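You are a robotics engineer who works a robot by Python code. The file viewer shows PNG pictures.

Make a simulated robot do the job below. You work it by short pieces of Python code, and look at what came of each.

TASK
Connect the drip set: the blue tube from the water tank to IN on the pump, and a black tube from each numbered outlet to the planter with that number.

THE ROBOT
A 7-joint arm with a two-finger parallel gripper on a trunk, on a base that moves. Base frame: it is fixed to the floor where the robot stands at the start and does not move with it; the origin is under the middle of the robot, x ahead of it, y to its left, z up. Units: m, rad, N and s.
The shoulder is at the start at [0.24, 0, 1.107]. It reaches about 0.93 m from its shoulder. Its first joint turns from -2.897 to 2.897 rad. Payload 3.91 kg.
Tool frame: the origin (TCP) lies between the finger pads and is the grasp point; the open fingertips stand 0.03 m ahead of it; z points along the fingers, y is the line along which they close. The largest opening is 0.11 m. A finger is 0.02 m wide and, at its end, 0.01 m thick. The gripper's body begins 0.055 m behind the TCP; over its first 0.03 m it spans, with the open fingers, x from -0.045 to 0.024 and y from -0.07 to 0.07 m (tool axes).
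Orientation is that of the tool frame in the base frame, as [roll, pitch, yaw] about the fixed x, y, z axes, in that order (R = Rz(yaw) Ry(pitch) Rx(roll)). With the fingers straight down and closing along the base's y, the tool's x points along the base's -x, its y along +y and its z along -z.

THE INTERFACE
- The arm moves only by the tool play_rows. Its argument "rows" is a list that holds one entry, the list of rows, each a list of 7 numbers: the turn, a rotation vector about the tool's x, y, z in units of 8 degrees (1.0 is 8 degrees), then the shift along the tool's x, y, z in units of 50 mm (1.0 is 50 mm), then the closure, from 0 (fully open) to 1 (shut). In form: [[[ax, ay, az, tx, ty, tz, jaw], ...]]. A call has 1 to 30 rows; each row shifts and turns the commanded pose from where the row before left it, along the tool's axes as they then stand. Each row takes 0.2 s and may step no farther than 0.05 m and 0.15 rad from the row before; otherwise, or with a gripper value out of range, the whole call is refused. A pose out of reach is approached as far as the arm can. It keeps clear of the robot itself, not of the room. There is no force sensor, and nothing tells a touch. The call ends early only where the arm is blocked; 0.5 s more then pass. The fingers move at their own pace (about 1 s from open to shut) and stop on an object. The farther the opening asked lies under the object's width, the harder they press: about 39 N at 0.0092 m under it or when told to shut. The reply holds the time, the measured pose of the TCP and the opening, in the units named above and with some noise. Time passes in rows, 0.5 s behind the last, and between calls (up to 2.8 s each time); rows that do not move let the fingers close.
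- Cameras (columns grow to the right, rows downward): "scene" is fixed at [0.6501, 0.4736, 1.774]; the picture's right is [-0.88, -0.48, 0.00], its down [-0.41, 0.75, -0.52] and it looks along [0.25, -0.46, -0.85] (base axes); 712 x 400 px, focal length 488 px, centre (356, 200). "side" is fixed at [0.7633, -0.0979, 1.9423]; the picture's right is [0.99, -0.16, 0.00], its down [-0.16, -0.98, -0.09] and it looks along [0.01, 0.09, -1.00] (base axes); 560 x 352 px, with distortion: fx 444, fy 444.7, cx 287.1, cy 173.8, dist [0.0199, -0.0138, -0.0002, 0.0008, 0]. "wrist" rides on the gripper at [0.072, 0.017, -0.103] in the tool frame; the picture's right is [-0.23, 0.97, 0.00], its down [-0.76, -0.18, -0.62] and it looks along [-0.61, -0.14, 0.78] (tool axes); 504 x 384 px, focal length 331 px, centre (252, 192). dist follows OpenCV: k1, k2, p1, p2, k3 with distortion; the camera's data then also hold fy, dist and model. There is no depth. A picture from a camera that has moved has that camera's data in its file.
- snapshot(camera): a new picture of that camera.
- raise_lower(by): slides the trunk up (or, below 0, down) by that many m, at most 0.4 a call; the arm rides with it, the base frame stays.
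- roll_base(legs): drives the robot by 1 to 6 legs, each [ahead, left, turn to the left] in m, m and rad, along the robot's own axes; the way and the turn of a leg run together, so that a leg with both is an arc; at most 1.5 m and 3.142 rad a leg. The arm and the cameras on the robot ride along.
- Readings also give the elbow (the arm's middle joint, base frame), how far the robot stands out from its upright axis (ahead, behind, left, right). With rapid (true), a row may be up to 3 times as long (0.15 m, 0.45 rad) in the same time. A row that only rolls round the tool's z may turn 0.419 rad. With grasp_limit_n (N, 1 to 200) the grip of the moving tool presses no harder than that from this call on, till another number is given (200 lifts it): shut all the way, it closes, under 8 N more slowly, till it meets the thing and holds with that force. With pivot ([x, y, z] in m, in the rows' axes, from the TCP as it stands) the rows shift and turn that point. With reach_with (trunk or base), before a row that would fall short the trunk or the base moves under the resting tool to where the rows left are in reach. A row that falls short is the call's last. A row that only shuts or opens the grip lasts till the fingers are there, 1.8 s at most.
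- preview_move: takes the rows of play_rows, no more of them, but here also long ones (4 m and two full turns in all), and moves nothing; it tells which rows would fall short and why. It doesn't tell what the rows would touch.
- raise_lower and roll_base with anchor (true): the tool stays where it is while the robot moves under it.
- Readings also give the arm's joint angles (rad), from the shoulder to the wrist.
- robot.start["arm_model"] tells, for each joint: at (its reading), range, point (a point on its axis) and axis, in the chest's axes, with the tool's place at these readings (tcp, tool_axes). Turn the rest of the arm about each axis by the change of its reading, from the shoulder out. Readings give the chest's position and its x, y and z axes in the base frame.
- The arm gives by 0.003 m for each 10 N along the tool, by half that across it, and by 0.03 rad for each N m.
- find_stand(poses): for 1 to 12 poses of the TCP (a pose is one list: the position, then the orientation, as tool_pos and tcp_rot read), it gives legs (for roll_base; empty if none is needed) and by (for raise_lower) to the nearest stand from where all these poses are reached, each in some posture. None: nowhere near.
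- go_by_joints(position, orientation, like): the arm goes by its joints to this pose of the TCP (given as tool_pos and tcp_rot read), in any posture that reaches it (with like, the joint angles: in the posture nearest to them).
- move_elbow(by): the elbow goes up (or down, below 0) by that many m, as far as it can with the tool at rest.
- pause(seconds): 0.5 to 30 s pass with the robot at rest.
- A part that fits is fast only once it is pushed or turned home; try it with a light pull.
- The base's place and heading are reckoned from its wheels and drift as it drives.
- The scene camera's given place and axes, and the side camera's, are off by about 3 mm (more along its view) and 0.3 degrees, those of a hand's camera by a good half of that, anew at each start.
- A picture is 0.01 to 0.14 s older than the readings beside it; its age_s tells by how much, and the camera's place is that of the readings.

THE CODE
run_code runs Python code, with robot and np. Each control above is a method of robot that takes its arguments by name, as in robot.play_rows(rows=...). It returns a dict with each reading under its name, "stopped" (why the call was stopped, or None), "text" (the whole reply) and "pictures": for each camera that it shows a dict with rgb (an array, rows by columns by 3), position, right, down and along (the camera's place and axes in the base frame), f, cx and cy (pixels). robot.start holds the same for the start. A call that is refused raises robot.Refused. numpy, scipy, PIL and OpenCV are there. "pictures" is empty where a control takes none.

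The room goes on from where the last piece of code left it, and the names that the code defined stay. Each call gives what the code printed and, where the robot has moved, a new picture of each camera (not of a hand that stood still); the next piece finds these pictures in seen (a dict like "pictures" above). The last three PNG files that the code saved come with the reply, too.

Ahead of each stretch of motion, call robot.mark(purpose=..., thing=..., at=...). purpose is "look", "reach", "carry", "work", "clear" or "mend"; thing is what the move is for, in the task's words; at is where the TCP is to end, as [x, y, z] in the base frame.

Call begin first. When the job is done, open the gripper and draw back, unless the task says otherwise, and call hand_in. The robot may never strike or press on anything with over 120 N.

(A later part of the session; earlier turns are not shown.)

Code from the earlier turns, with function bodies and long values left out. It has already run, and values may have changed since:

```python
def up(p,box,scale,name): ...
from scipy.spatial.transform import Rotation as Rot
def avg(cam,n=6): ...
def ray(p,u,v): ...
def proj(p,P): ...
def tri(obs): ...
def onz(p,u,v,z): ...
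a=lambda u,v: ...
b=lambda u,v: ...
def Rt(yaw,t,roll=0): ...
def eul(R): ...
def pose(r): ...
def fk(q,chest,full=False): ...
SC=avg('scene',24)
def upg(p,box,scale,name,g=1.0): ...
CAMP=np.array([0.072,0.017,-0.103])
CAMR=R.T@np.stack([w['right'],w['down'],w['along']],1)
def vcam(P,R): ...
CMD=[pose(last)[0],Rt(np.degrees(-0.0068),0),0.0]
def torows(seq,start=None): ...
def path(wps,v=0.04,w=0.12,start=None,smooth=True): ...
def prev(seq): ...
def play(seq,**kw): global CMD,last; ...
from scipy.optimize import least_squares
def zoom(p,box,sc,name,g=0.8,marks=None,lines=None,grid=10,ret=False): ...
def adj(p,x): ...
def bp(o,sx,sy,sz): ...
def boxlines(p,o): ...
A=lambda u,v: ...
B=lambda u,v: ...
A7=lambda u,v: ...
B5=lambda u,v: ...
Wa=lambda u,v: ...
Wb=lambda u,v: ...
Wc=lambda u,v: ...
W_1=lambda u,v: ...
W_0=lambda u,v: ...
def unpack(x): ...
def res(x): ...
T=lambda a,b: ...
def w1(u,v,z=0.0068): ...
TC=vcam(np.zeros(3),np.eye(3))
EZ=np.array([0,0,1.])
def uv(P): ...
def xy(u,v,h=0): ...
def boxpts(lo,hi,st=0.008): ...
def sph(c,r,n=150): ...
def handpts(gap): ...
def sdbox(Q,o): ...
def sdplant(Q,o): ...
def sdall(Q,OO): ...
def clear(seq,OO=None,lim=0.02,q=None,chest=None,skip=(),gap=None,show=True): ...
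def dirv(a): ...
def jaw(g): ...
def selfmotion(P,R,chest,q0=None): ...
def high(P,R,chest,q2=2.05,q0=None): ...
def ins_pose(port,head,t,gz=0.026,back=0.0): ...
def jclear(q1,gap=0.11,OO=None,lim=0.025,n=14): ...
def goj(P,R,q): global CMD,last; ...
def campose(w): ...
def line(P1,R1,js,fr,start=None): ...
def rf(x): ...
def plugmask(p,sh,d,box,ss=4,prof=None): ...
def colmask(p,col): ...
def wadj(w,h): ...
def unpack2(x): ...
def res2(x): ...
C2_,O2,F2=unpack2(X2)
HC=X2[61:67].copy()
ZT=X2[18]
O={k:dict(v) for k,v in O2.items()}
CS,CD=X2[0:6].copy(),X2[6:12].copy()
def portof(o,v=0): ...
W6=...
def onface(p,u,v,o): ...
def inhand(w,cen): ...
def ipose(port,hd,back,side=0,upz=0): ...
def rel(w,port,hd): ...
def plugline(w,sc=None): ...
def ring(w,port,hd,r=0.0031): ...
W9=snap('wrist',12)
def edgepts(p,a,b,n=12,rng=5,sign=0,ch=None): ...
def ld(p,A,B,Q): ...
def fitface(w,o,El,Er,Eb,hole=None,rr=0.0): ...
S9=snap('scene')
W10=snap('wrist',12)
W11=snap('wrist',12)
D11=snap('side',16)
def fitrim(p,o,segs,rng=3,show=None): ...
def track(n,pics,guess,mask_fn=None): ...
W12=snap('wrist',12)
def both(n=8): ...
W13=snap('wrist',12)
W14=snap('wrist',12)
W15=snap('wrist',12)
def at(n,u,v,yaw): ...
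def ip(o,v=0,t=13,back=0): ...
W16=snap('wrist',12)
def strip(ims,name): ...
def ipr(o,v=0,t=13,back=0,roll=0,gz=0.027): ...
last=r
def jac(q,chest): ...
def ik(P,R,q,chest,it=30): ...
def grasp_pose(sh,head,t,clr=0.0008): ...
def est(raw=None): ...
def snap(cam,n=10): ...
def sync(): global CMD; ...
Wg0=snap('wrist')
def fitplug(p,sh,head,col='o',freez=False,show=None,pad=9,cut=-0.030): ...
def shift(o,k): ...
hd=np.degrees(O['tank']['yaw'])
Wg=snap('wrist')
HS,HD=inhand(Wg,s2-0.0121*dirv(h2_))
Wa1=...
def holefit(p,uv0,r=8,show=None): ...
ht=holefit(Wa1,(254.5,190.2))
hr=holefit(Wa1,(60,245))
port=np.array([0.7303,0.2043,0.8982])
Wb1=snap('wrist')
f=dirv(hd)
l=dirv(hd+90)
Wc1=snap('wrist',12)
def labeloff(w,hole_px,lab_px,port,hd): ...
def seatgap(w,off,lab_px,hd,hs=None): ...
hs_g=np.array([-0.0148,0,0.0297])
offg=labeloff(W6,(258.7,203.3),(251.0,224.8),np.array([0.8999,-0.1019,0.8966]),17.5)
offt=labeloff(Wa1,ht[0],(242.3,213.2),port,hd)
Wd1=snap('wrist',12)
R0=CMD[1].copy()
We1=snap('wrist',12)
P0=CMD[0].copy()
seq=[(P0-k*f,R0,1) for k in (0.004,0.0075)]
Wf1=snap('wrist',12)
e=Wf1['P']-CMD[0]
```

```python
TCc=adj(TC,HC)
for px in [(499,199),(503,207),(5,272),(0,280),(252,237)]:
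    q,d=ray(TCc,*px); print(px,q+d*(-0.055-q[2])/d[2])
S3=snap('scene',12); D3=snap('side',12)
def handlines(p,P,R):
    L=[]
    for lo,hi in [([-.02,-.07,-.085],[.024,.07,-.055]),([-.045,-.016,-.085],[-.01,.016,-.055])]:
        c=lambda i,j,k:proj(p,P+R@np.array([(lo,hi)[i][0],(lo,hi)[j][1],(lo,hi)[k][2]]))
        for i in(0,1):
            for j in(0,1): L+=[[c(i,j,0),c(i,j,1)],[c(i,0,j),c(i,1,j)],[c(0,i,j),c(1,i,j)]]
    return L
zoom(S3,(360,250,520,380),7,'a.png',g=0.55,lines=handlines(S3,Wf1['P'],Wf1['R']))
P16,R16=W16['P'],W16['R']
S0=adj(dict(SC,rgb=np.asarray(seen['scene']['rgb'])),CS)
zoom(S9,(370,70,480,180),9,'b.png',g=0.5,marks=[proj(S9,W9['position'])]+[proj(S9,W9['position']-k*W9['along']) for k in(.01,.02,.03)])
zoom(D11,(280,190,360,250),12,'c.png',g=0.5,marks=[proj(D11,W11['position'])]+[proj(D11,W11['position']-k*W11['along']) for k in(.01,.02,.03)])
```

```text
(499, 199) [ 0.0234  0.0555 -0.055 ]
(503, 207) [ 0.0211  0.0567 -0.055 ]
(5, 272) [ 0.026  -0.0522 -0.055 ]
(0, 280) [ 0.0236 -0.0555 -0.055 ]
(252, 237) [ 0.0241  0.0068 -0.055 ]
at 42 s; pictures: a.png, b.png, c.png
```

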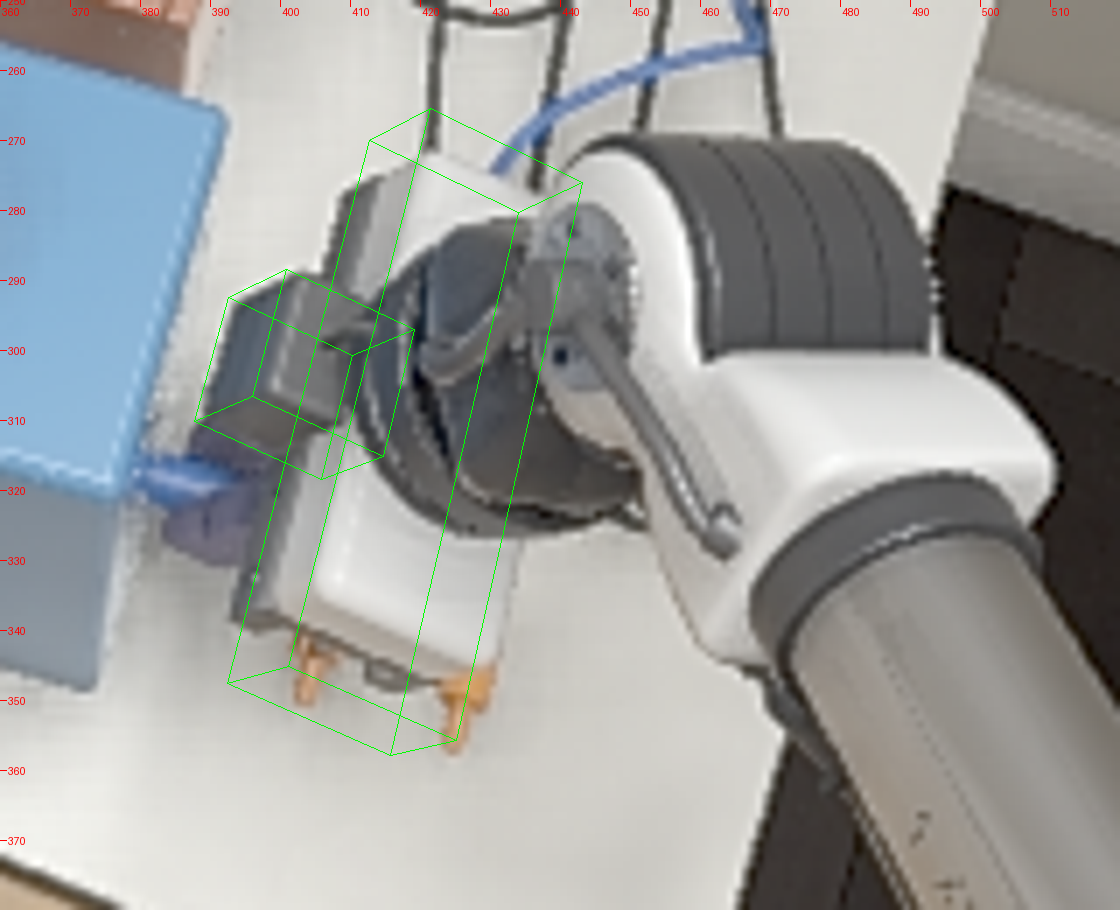

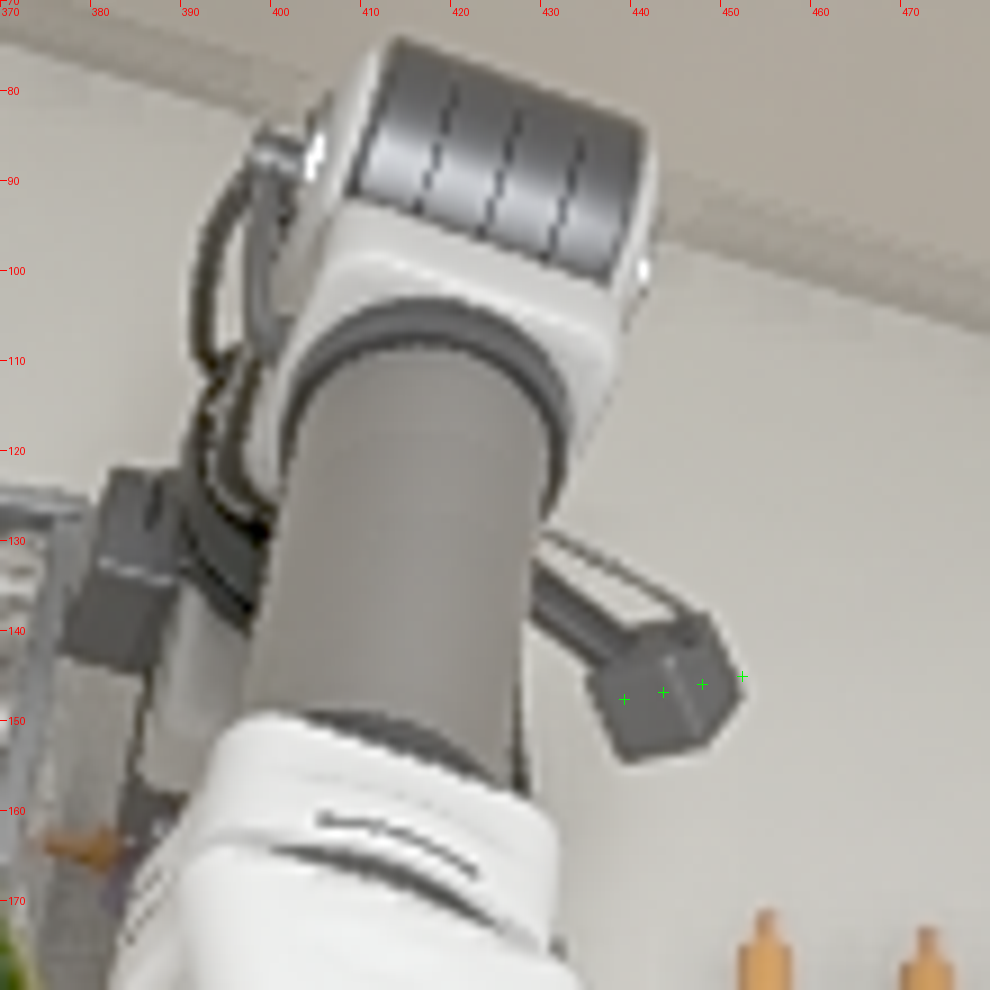

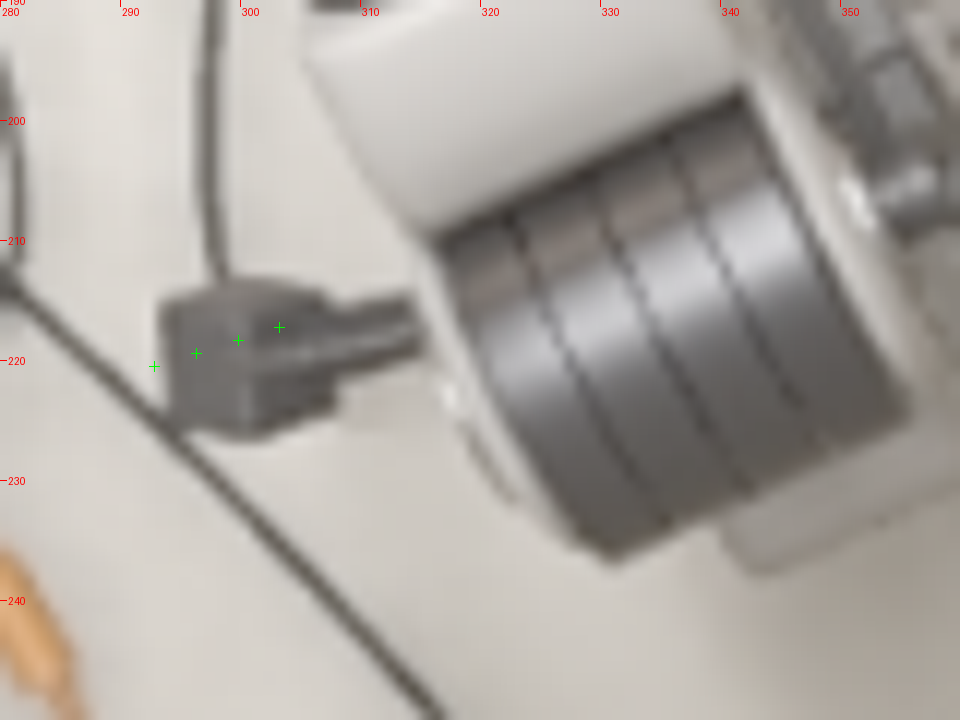

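```python
HB={'rail':boxpts([-.024,-.058,-.085],[.024,.058,-.055]),'boss':boxpts([-.045,-.016,-.09],[-.01,.016,-.055]),'housing':boxpts([-.025,-.056,-.12],[.025,.056,-.085]),
'wrist':np.r_[sph([0,0,-.14],.038),sph([0,0,-.17],.040),sph([0,0,-.205],.047)],'cam':np.r_[sph(CAMP-0.009*CAMR[:,2],.019),sph([.05,.012,-.125],.012)]}
P0=CMD[0].copy(); R0=CMD[1].copy()
seq=[(P0+k*f,R0,1) for k in (0.004,0.012,0.021,0.028,0.031)]
robot.mark(purpose="work",thing="slide the water tank back off the black plug",at=seq[-1][0].tolist())
play(seq); Wg1=snap('wrist',12); e=Wg1['P']-CMD[0]; print('dev along,left,up',e@f,e@l,e[2])
O['tank']=track('tank',both(),shift(O['tank'],0.027))
strip([zoom(w_,(235,165,268,205),13,'',g=0.6,grid=5,ret=True) for w_ in (We1,Wf1,Wg1)],'a.png')
Da=snap('side'); zoom(Da,(190,70,370,320),4,'b.png',g=0.7)
```

```text
t 43.8 pos [0.7398 0.2064 0.9238] err mm [-2.5 -0.  -1.2] rot err deg [-0.19  0.44 -0.35] gap 0.0127 q [-1.518, 1.794, 1.826, 2.299, 1.957, 1.028, 2.018] elbow [0.3906, 0.3971, 1.2321] stopped None
dev along,left,up -0.002830258882645698 0.0005496130766081124 -0.0009864272069879387
tank xy [0.8361 0.226 ] uv [-0.2072  0.1379] yaw 11.1 moved mm 38.0 turned -0.4
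at 44 s; pictures: scene, wrist, side, a.png, b.png
```

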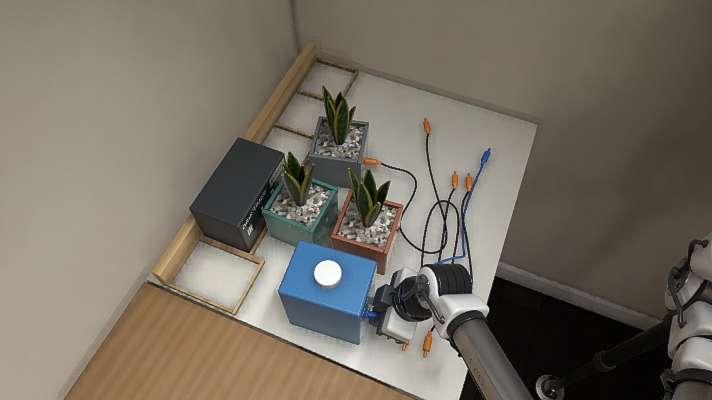

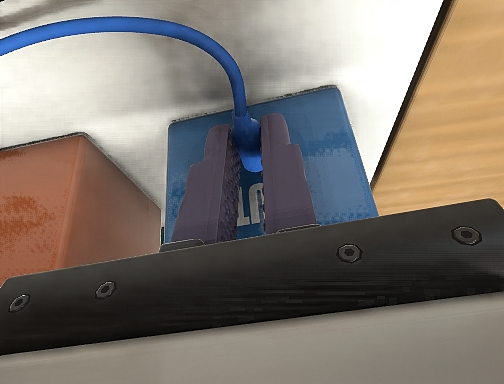

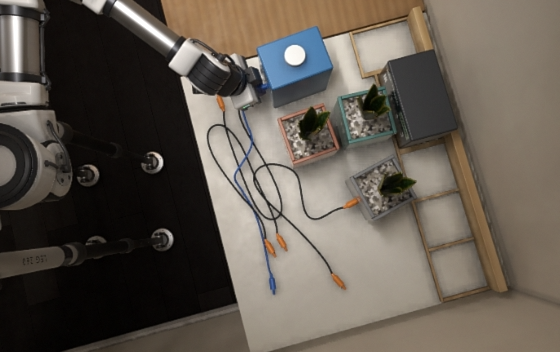

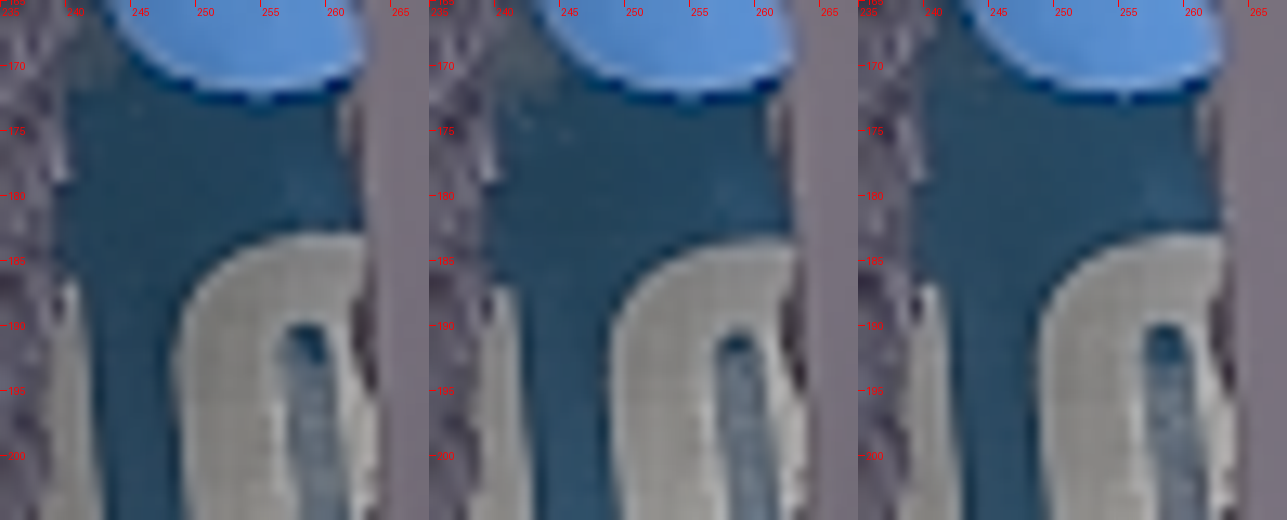

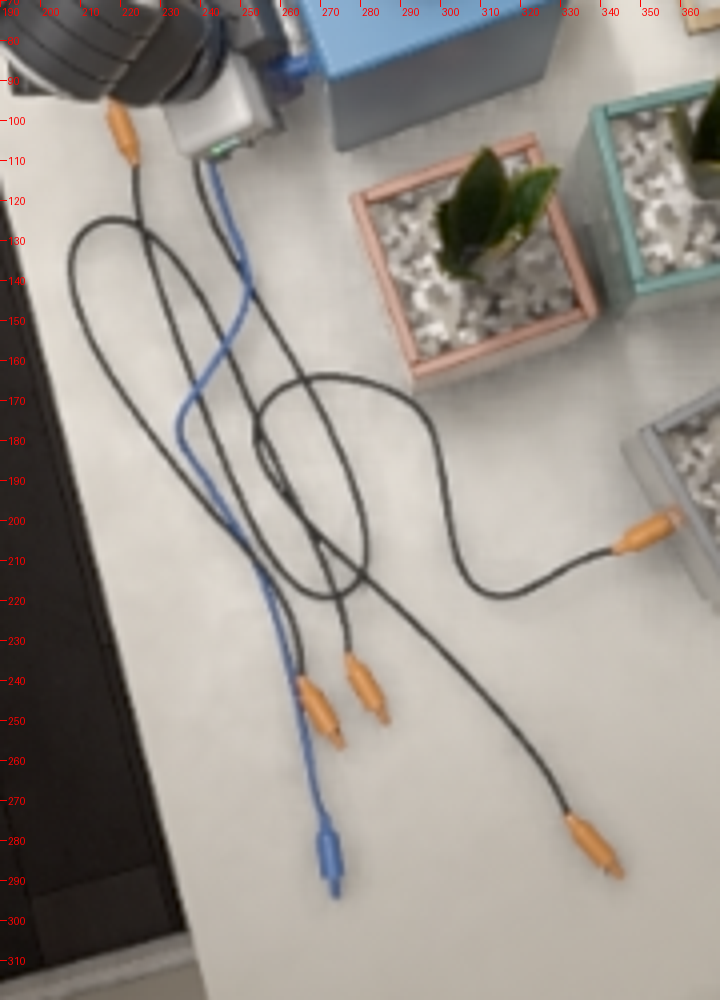

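```python
head=-69.6; sh=F2['B1']+0.0121*dirv(head)
Pg,Rg,gz=grasp_pose(sh,head,13); Pp=Pg-0.035*Rg[:,2]
P0=CMD[0]-0.002*f; R0=CMD[1].copy(); J=jaw(0.03)
rel_=[(P0,R0,J),(P0,R0,J)]
seq=path([(P0-0.045*R0[:,2],R0,J),((0.715,0.07,0.985),Rt(-20,19),J),((0.725,-0.08,0.965),Rt(-55,15),J),(Pp,Rg,J)],v=0.042,w=0.13,start=rel_[-1]); clear(seq,lim=0.03); prev(rel_+seq)
robot.mark(purpose="clear",thing="blue plug in the water tank",at=(P0-0.045*R0[:,2]).tolist())
play(rel_); Wrel=snap('wrist'); zoom(Wrel,(190,80,330,240),5,'b.png',g=0.6)
robot.mark(purpose="reach",thing="plug of the black tube for planter 3",at=Pg.tolist())
play(seq); sync(); Wp=snap('wrist')
s_,h_,c_=fitplug(Wp,sh,head,show='a.png'); print(s_-sh,h_,c_)
```

```text
clear mm: {'boss-tank': (22, 0), 'fingers-tank': (20, 0)} ik 0.0 q [-0.66  1.75  1.77  2.12  1.58  1.09  2.9 ] elbow [0.6374 0.2383 1.2177]
15 rows: every row is in reach
t 45.0 pos [0.7382 0.2058 0.927 ] err mm [-2.1 -0.2  2. ] rot err deg [ 0.08  0.14 -0.15] gap 0.0296 q [-1.522, 1.798, 1.822, 2.309, 1.967, 1.03, 2.007] elbow [0.3876, 0.3972, 1.2348] stopped None
t 48.0 pos [ 0.7338 -0.1426  0.9286] err mm [-1.3  2.4  2.9] rot err deg [-0.    0.15  0.03] gap 0.0296 q [-0.675, 1.763, 1.765, 2.122, 1.553, 1.087, 2.909] elbow [0.6323, 0.241, 1.2198] stopped None
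sync mm [-1.   2.5  3. ] deg [0.03 0.27 0.04] src [[-0.9, -0.1, 0.1], [-1.9, -0.1, 0.5]]
[ 0.0013 -0.0012  0.    ] -68.5820989315263 29.41081370546559
at 48 s; pictures: scene, wrist, side, b.png, a.png
```

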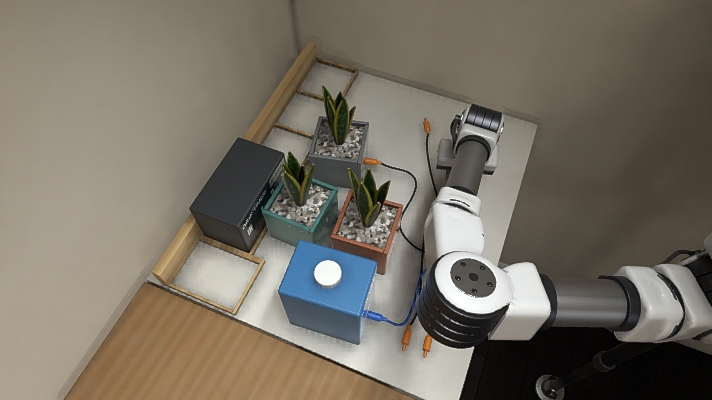

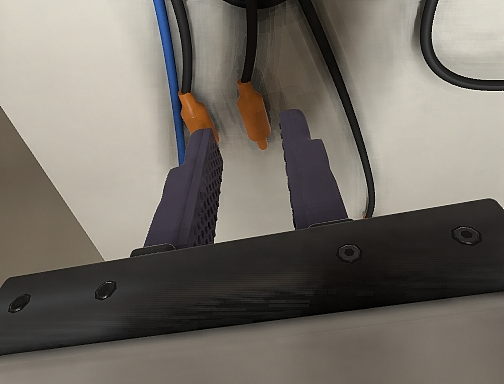

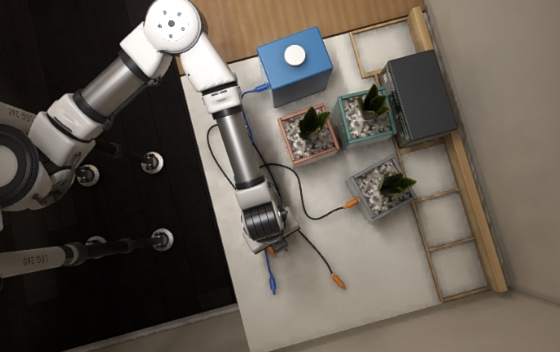

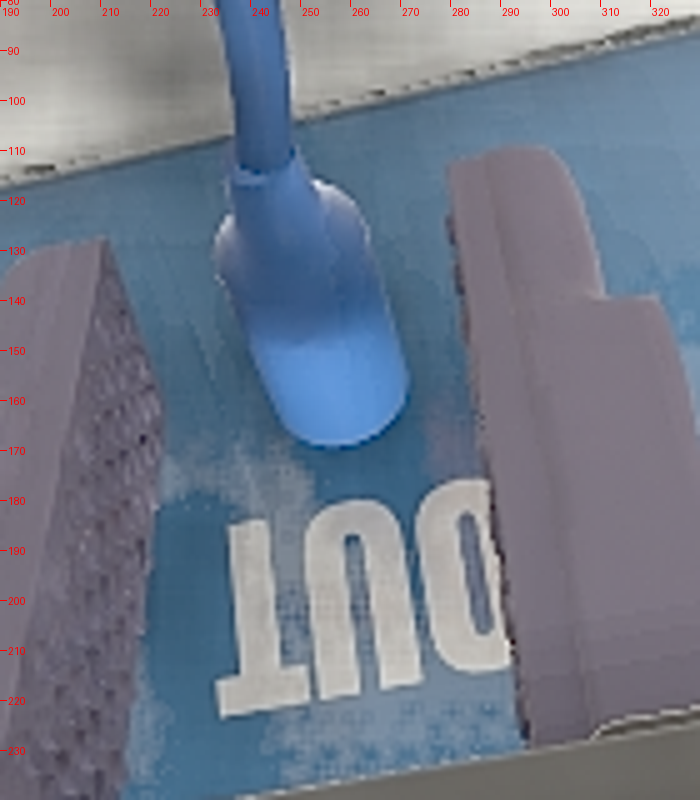

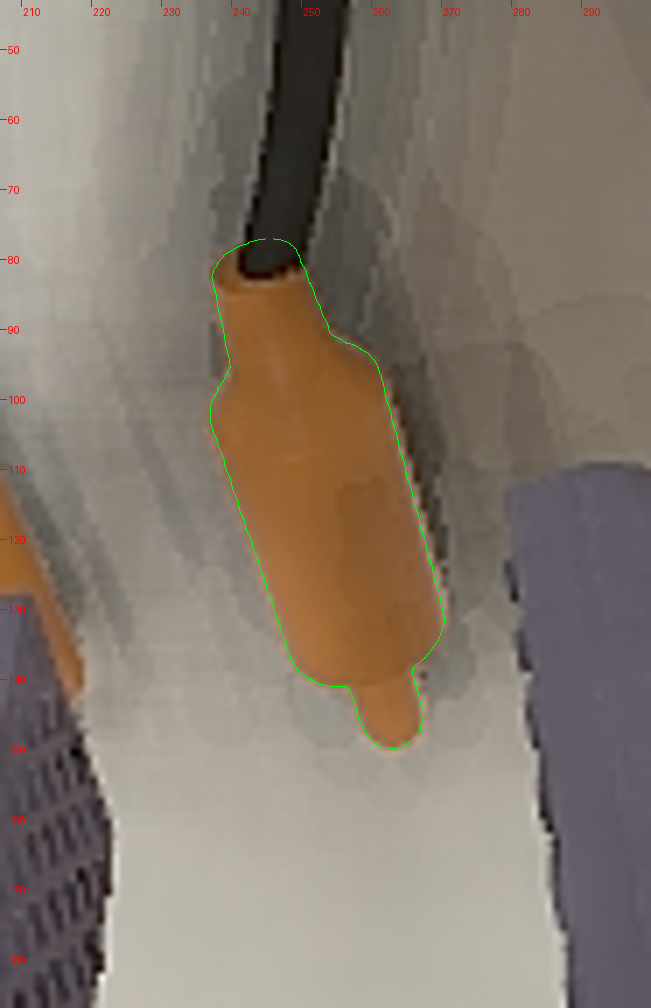

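```python
def pick(s_,h_,t,thing,col='o',g=0.03,show='a.png'):
    global HS,HD,Wg,Wg0
    Pg,Rg,gz=grasp_pose(s_,h_,t,clr=0.0008)
    robot.mark(purpose="reach",thing=thing,at=Pg.tolist())
    play(line(Pg,Rg,jaw(g),[.3,.62,.87,1])); sync(); Wg0=snap('wrist')
    s2,h2_,c_=fitplug(Wg0,s_,h_,col=col); low=(Wg0['P']+Wg0['R']@[0.0098,0,0.0312])[2]-ZT
    ct=Wg0['R'].T@(s2-0.0121*dirv(h2_)-Wg0['P'])
    print('refit',s2-s_,h2_,c_,'lowest corner',low,'centre in tool',ct)
    if abs(ct[1])>0.005 or abs(ct[0]+0.003)>0.003 or low>0.003: print('NOT CLOSING'); zoom(Wg0,(150,40,380,240),5,show,g=.6); return False
    dz=-min(max(low-0.0006,0),0.002)
    play([(CMD[0]+[0,0,dz],CMD[1],1.0)]); sync(); Wg=snap('wrist')
    HS,HD=inhand(Wg,s2-0.0121*dirv(h2_)); print('in hand',HS,HD)
    zoom(Wg,(200,85,310,200),6,show,g=0.6,lines=plugline(Wg))
    return 0.010<last['finger_gap']<0.015
if pick(s_,h_,13,"plug of the black tube for planter 3"):
    port=np.array([0.7882,0.0607,0.898]); hd=np.degrees(O['red']['yaw']); f=dirv(hd); l=dirv(hd+90)
    Ppre,Rin=ipose(port,hd,0.013+0.018,side=0.007,upz=0.001)
    seq=path([(CMD[0]+[-0.006,0.02,0.04],Rt(-62,13),1),((0.715,-0.03,0.955),Rt(-20,13),1),(Ppre,Rin,1)],v=0.035,w=0.12); clear(seq,gap=0.013,lim=0.025)
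    robot.mark(purpose="carry",thing="black tube to planter 3",at=Ppre.tolist())
    play(seq); Wa2=snap('wrist'); sync(); rel(Wa2,port,hd)
    zoom(Wa2,(190,80,330,240),6,'b.png',g=0.6,lines=plugline(Wa2)+[ring(Wa2,port,hd,.0033)])
```

```text
t 49.3 pos [ 0.7396 -0.1572  0.8915] err mm [ 0.8 -3.5 -0.1] rot err deg [-0.25 -0.31 -0.1 ] gap 0.0296 q [-0.613, 1.712, 1.841, 2.082, 1.649, 1.044, 2.854] elbow [0.6501, 0.2233, 1.1958] stopped None
sync mm [ 0.6 -3.9  0.1] deg [-0.2  -0.28 -0.15] src [[-0.0, 0.7, -0.7], [-1.3, 0.7, -2.1]]
refit [0.0004 0.0002 0.    ] -68.30634513112243 60.11529961628443 lowest corner 0.0008967514060236326 centre in tool [0.0006 0.0012 0.0275]
NOT CLOSING
at 50 s; pictures: scene, wrist, side, a.png
```

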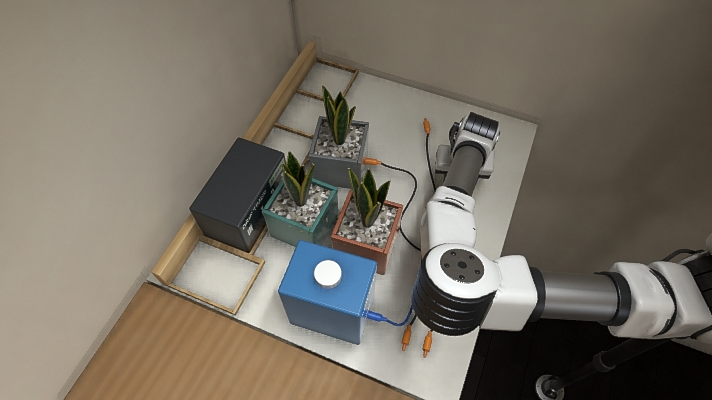

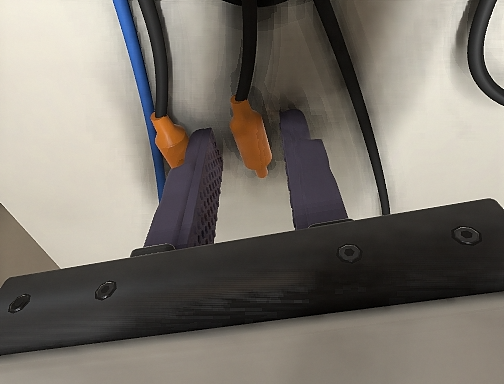

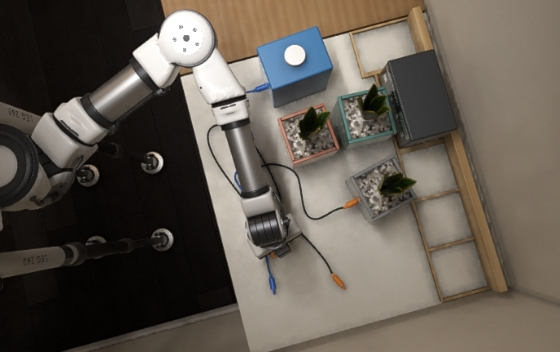

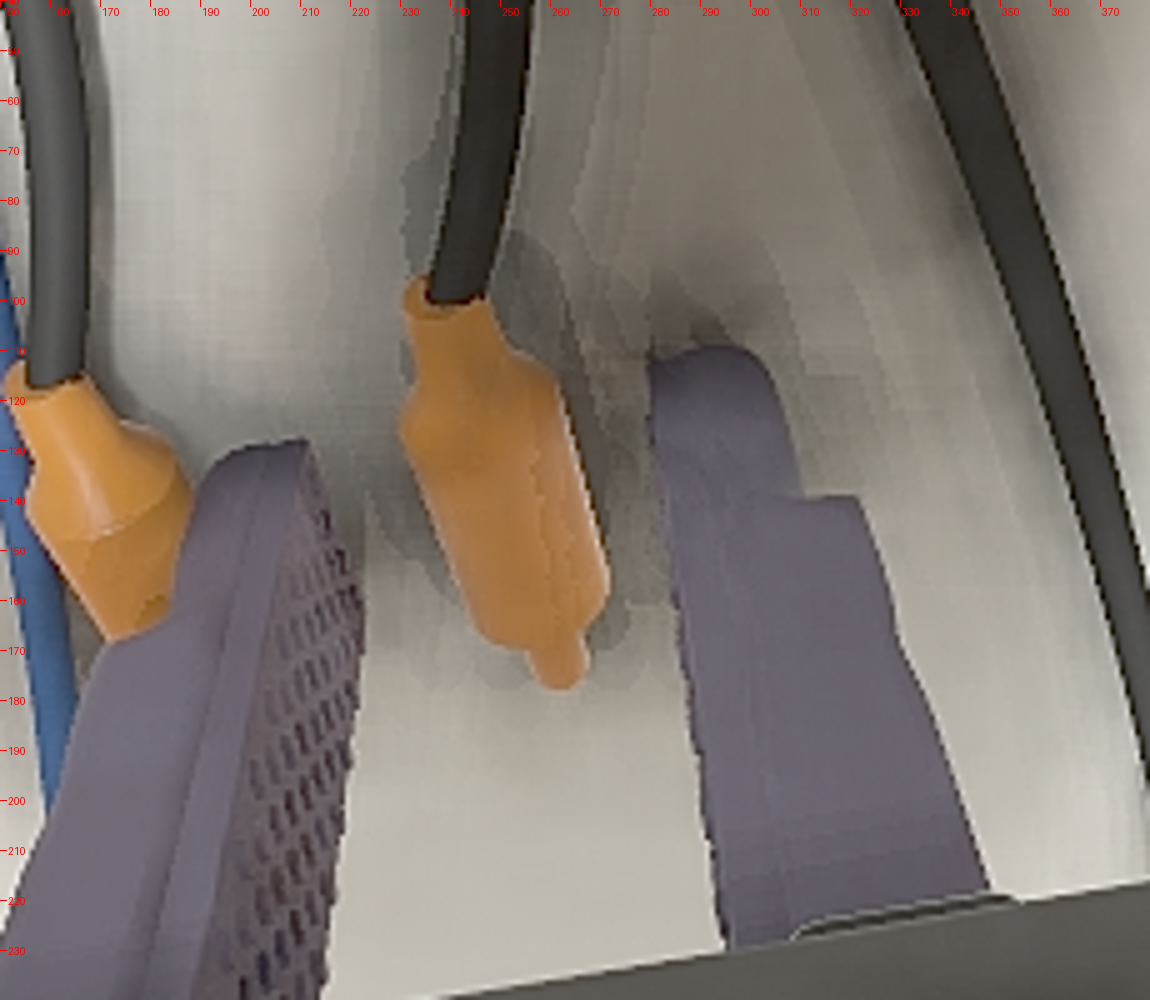

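```python
SOFF=np.array([0.0008,-0.0004,0.0001])
def sync():
    global CMD,SOFF
    P,R,d=est(); SOFF=SOFF+P-CMD[0]
    print('sync mm',np.round((P-CMD[0])*1e3,1),'deg',np.round(np.degrees(Rot.from_matrix(R@CMD[1].T).as_rotvec()),2),'cum',np.round(SOFF*1e3,1)); CMD=[P,R,CMD[2]]
def unsync(k=1.0):
    global CMD,SOFF
    CMD=[CMD[0]-k*SOFF,CMD[1],CMD[2]]; SOFF=SOFF*(1-k)
def close_on(s2,h2_,t,show='a.png'):
    global HS,HD,Wg
    Pg,Rg,gz=grasp_pose(s2,h2_,t,clr=0.0006); rows=[]
    if np.linalg.norm(Pg-CMD[0])>0.0015: rows=[(Pg,Rg,CMD[2])]
    play(rows+[(Pg,Rg,1.0)]); sync(); Wg=snap('wrist')
    HS,HD=inhand(Wg,s2-0.0121*dirv(h2_)); print('in hand',HS,HD,'lowest',(Wg['P']+Wg['R']@[0.0098,0,0.0312])[2]-ZT)
    zoom(Wg,(200,85,310,200),6,show,g=0.6,lines=plugline(Wg))
    return 0.010<last['finger_gap']<0.015
def pick(s_,h_,t,thing,col='o',g=0.03,show='a.png'):
    global Wg0
    Pg,Rg,gz=grasp_pose(s_,h_,t,clr=0.0010); unsync(0.7)
    robot.mark(purpose="reach",thing=thing,at=Pg.tolist())
    play(line(Pg,Rg,jaw(g),[.3,.62,.87,1])); sync(); Wg0=snap('wrist')
    s2,h2_,c_=fitplug(Wg0,s_,h_,col=col); low=(Wg0['P']+Wg0['R']@[0.0098,0,0.0312])[2]-ZT
    ct=Wg0['R'].T@(s2-0.0121*dirv(h2_)-Wg0['P'])
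    print('refit',s2-s_,h2_,c_,'lowest corner',low,'centre in tool',ct)
    if np.linalg.norm(s2-s_)>0.004 or low>0.004: print('NOT CLOSING'); zoom(Wg0,(150,40,380,240),5,show,g=.6); return False
    return close_on(s2,h2_,t,show)
s2,h2_,c_=fitplug(Wg0,s_,h_)
if close_on(s2,h2_,13):
    port=np.array([0.7882,0.0607,0.898]); hd=np.degrees(O['red']['yaw']); f=dirv(hd); l=dirv(hd+90); unsync()
    Ppre,Rin=ipose(port,hd,0.013+0.018,side=0.007,upz=0.001)
    seq=path([(CMD[0]+[-0.006,0.02,0.04],Rt(-62,13),1),((0.715,-0.03,0.955),Rt(-20,13),1),(Ppre,Rin,1)],v=0.035,w=0.12); clear(seq,gap=0.013,lim=0.025)
    robot.mark(purpose="carry",thing="black tube to planter 3",at=Ppre.tolist())
    play(seq); Wa2=snap('wrist'); sync(); rel(Wa2,port,hd)
    zoom(Wa2,(190,80,330,240),6,'b.png',g=0.6,lines=plugline(Wa2)+[ring(Wa2,port,hd,.0033)])
```

```text
t 50.5 pos [ 0.737  -0.1533  0.8929] err mm [-2.2  0.3  1.5] rot err deg [0.17 0.03 0.16] gap 0.0126 q [-0.618, 1.716, 1.843, 2.087, 1.644, 1.051, 2.847] elbow [0.6462, 0.2239, 1.2032] stopped None
sync mm [-1.6  0.1  0.7] deg [0.25 0.1  0.11] cum [-0.8 -0.3  0.8]
in hand [-0.0158  0.      0.0316] [-0.9754  0.      0.2203] lowest 0.001310711589562863
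clear mm: {'fingers-table': (25, 0)} ik 0.0002 q [-1.11  1.86  1.81  2.31  1.74  1.16  1.73] elbow [0.5195 0.3443 1.2522]
t 53.3 pos [0.7332 0.0615 0.924 ] err mm [-1.3  2.9 -2.3] rot err deg [-0.07 -0.12 -0.11] gap 0.0126 q [-1.122, 1.854, 1.82, 2.307, 1.756, 1.15, 1.738] elbow [0.5177, 0.3455, 1.2523] stopped None
sync mm [-1.8  1.6 -1.9] deg [-0.1  -0.08 -0.25] cum [-1.8  1.6 -1.9]
nose tip from hole mm: along -19.5 left 8.7 up -0.8 | heading err -0.25 pitch 0.06
at 53 s; pictures: scene, wrist, side, a.png, b.png
```

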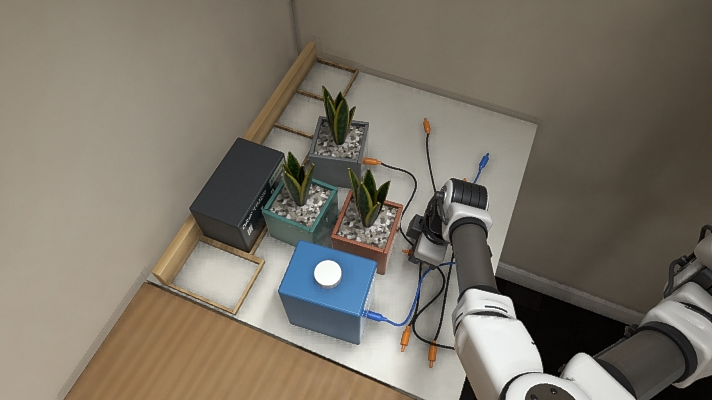

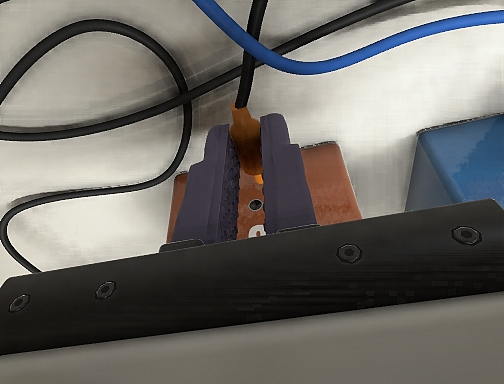

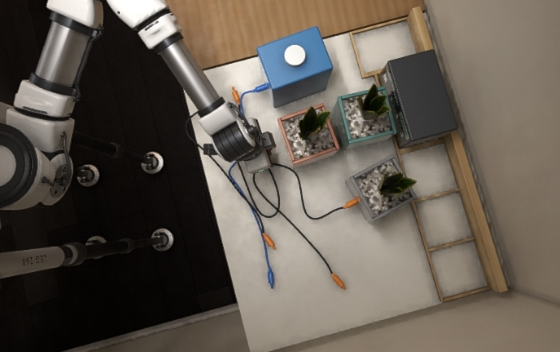

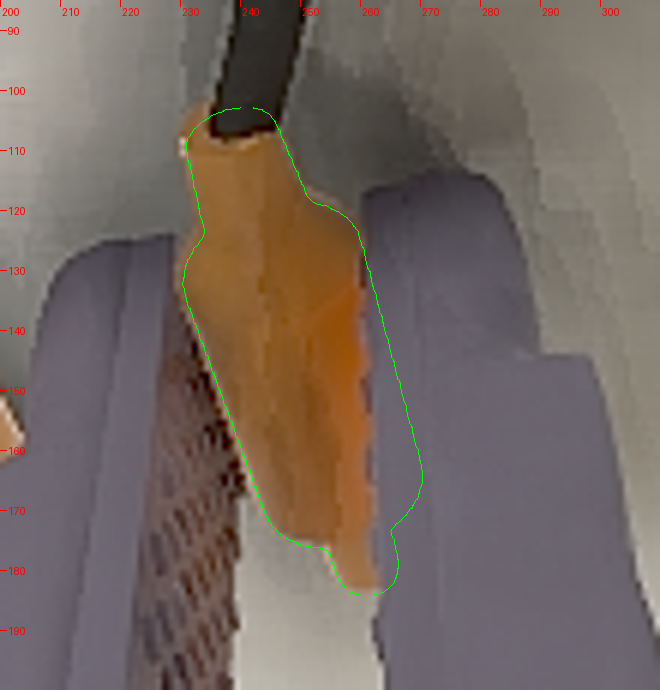

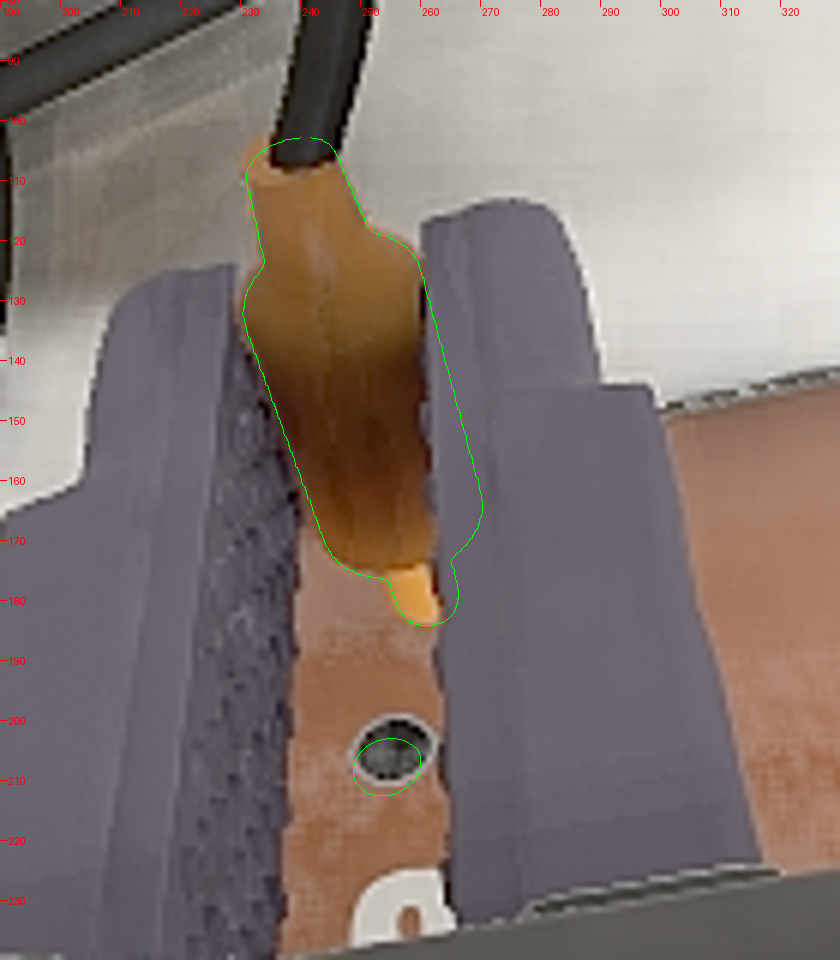

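```python
h2=holefit(Wa2,(255.5,204.8))[0]
obs=[(Wa2,*h2),(Wa1,*hr[0]),(Wb1,*holefit(Wb1,(50.5,239))[0]),(Wc1,*holefit(Wc1,(34,231.5))[0]),(Wf1,*holefit(Wf1,(21,225))[0])]
print(h2,tri(obs)); print(onz(Wa2,*h2,0.8977),onface(Wa2,*h2,shift(O['red'],-.002)))
zoom(Wa2,(150,120,400,260),4,'a.png',g=0.6,lines=boxlines(Wa2,O['red']))
```

```text
[255.6122 205.0342] (array([0.7868, 0.0619, 0.8985]), [array([0.9, 1.8]), array([ 0.1, -1.1]), array([-0.4, -0. ]), array([ 0.2, -0.5]), array([-0.8,  0.5])])
[0.7861 0.0615 0.8977] (array([0.7878, 0.0615, 0.8964]), np.float64(-1.1681897815448906e-05), np.float64(0.03828148810629839))
at 53 s; pictures: a.png
```

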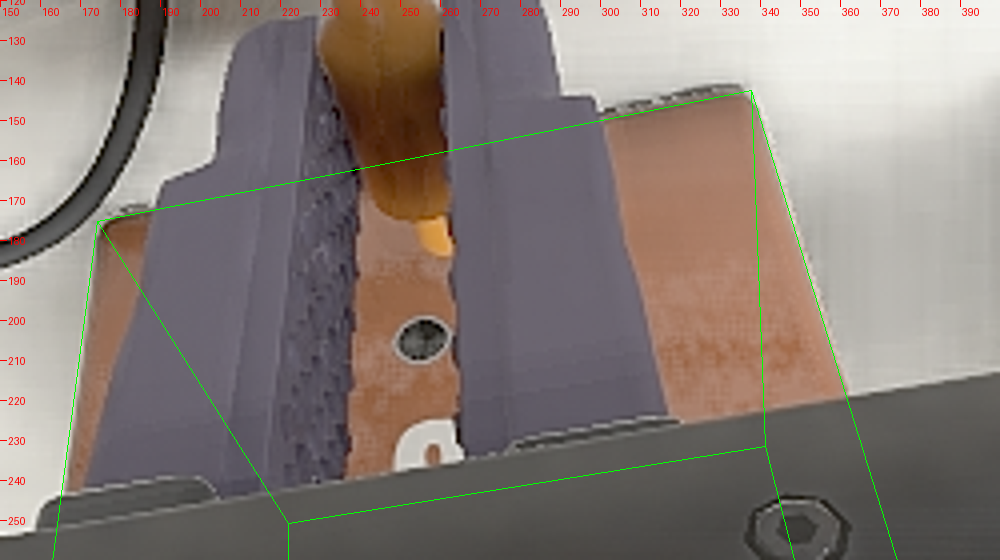

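```python
port=np.array([0.7865,0.0614,0.8975]); unsync(0.5)
P1,R1=ipose(port,hd,0.013+0.003)
robot.mark(purpose="carry",thing="black tube to planter 3",at=P1.tolist())
play(line(P1,R1,1,[.35,.7,.92,1])); Wb2=snap('wrist'); sync(); rel(Wb2,port,hd)
zoom(Wb2,(235,160,280,230),14,'a.png',g=0.6,lines=plugline(Wb2)+[ring(Wb2,port,hd,0.0033)],grid=5)
```

```text
t 54.4 pos [0.7491 0.0532 0.9228] err mm [ 0.4 -1.7 -2. ] rot err deg [-0.06 -0.17  0.12] gap 0.0126 q [-1.08, 1.843, 1.826, 2.257, 1.749, 1.155, 1.74] elbow [0.5289, 0.3395, 1.252] stopped None
sync mm [-0.3 -1.3 -2.2] deg [-0.07 -0.11  0.14] cum [-1.2 -0.5 -3.1]
nose tip from hole mm: along -3.5 left -1.2 up -2.1 | heading err 0.14 pitch 0.10
at 54 s; pictures: scene, wrist, side, a.png
```

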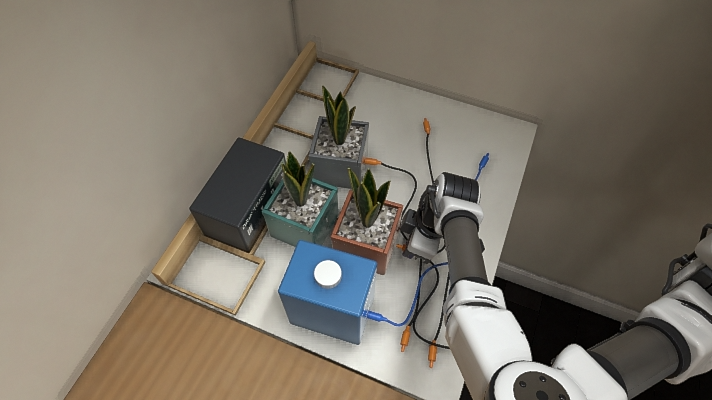

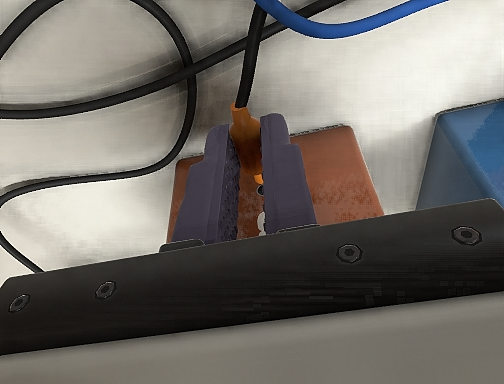

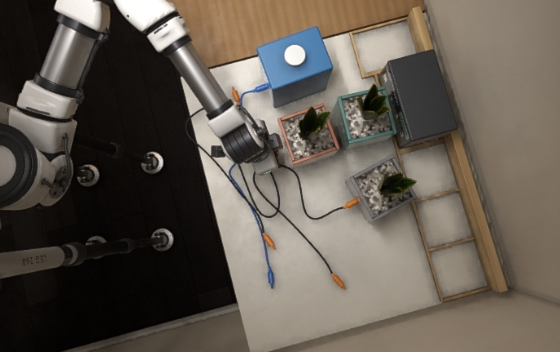

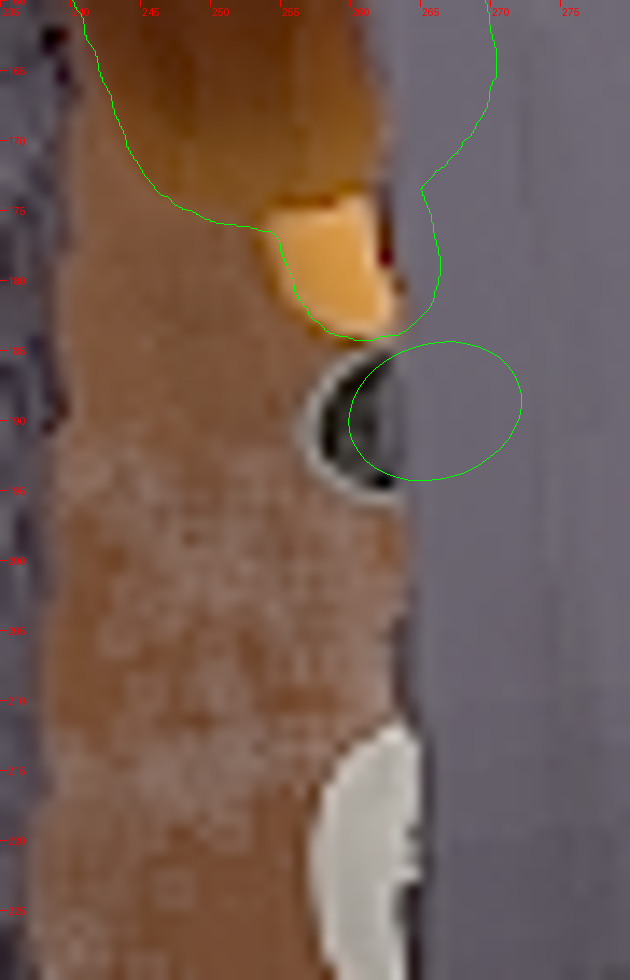

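```python
def dev(w): e=w['P']-CMD[0]; print('dev along,left,up mm',np.round([e@f*1e3,e@l*1e3,e[2]*1e3],1))
P0=CMD[0].copy(); R0=CMD[1].copy(); corr=0.0003*l+[0,0,0.0027]
seq=[(P0+corr+k*f,R0,1) for k in (0.001,0.004,0.009,0.015,0.021)]
robot.mark(purpose="work",thing="press the black tube's plug into planter 3",at=seq[-1][0].tolist())
play(seq); Wc2=snap('wrist',12); dev(Wc2); rel(Wc2,port,hd)
strip([zoom(Wa2,(238,190,272,236),13,'',g=0.6,grid=5,ret=True),zoom(Wc2,(238,165,272,211),13,'',g=0.6,grid=5,ret=True)],'a.png')
pics=both(); O['red']=track('red',pics,shift(O['red'],0.006)); O['green']=track('green',pics,O['green'])
```

```text
t 55.8 pos [0.7695 0.0573 0.9248] err mm [ 0.5 -0.2 -0.5] rot err deg [-0.04  0.57  0.1 ] gap 0.0126 q [-1.058, 1.838, 1.822, 2.187, 1.712, 1.157, 1.799] elbow [0.5388, 0.3329, 1.2518] stopped None
dev along,left,up mm [-0.6 -0.1 -0.5]
nose tip from hole mm: along 16.7 left -0.9 up -0.3 | heading err 0.13 pitch -0.45
red xy [0.8504 0.0721] uv [-0.2083 -0.0167] yaw 9.9 moved mm 7.1 turned 0.2
green xy [0.9804 0.0914] uv [-0.077  -0.0104] yaw 3.4 moved mm 0.0 turned -0.0
at 56 s; pictures: scene, wrist, side, a.png
```

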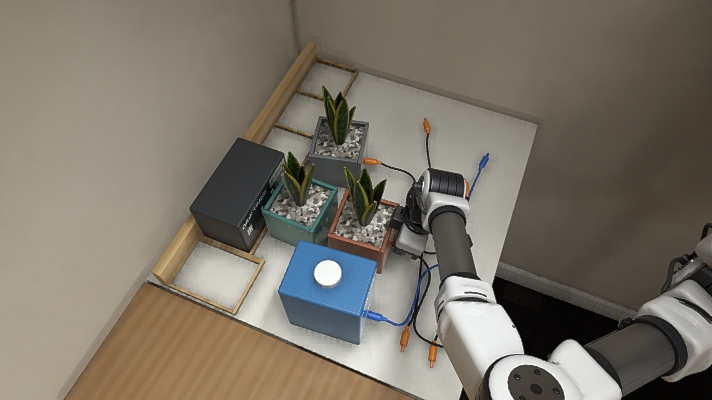

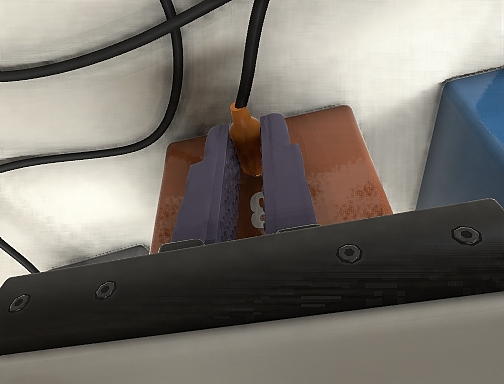

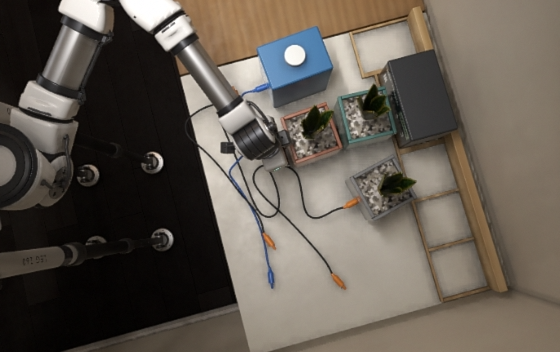

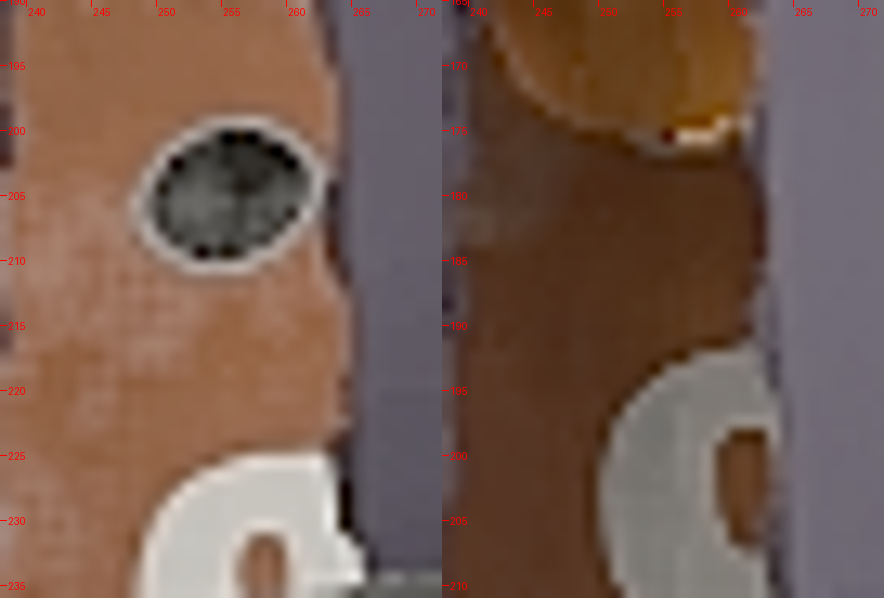

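```python
P0=CMD[0].copy(); R0=CMD[1].copy()
seq=[(P0+[0,0,0.0004]+k*f,R0,1) for k in (0.005,0.013,0.021,0.028,0.033,0.036)]
robot.mark(purpose="work",thing="press the black tube's plug home in planter 3",at=seq[-1][0].tolist())
play(seq); Wd2=snap('wrist',12); dev(Wd2); rel(Wd2,port,hd)
strip([zoom(w_,(238,165,272,211),13,'',g=0.6,grid=5,ret=True) for w_ in (Wc2,Wd2)],'a.png')
pics=both(); O['red']=track('red',pics,shift(O['red'],0.03)); O['green']=track('green',pics,shift(O['green'],0.008))
print([uv(bp(O['green'],1,k,0)) for k in(-1,1)])
zoom(pics['side'],(270,70,420,190),7,'b.png',lines=boxlines(pics['side'],O['red'])+boxlines(pics['side'],O['green']))
```

```text
t 57.4 pos [0.8024 0.0653 0.9248] err mm [-2.1  1.7 -0.9] rot err deg [-0.05  0.63 -0.13] gap 0.0126 q [-1.018, 1.822, 1.827, 2.072, 1.679, 1.155, 1.883] elbow [0.5507, 0.3295, 1.2428] stopped None
dev along,left,up mm [-2.4  1.  -0.8]
nose tip from hole mm: along 50.8 left 0.0 up -0.2 | heading err -0.02 pitch -0.50
red xy [0.8804 0.0748] uv [-0.1781 -0.017 ] yaw 6.6 moved mm 37.3 turned -3.1
green xy [0.9892 0.0915] uv [-0.0683 -0.0112] yaw 5.5 moved mm 8.8 turned 2.1
[array([-0.0141, -0.0658,  0.    ]), array([-0.0138,  0.0431,  0.    ])]
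at 57 s; pictures: scene, wrist, side, a.png, b.png
```

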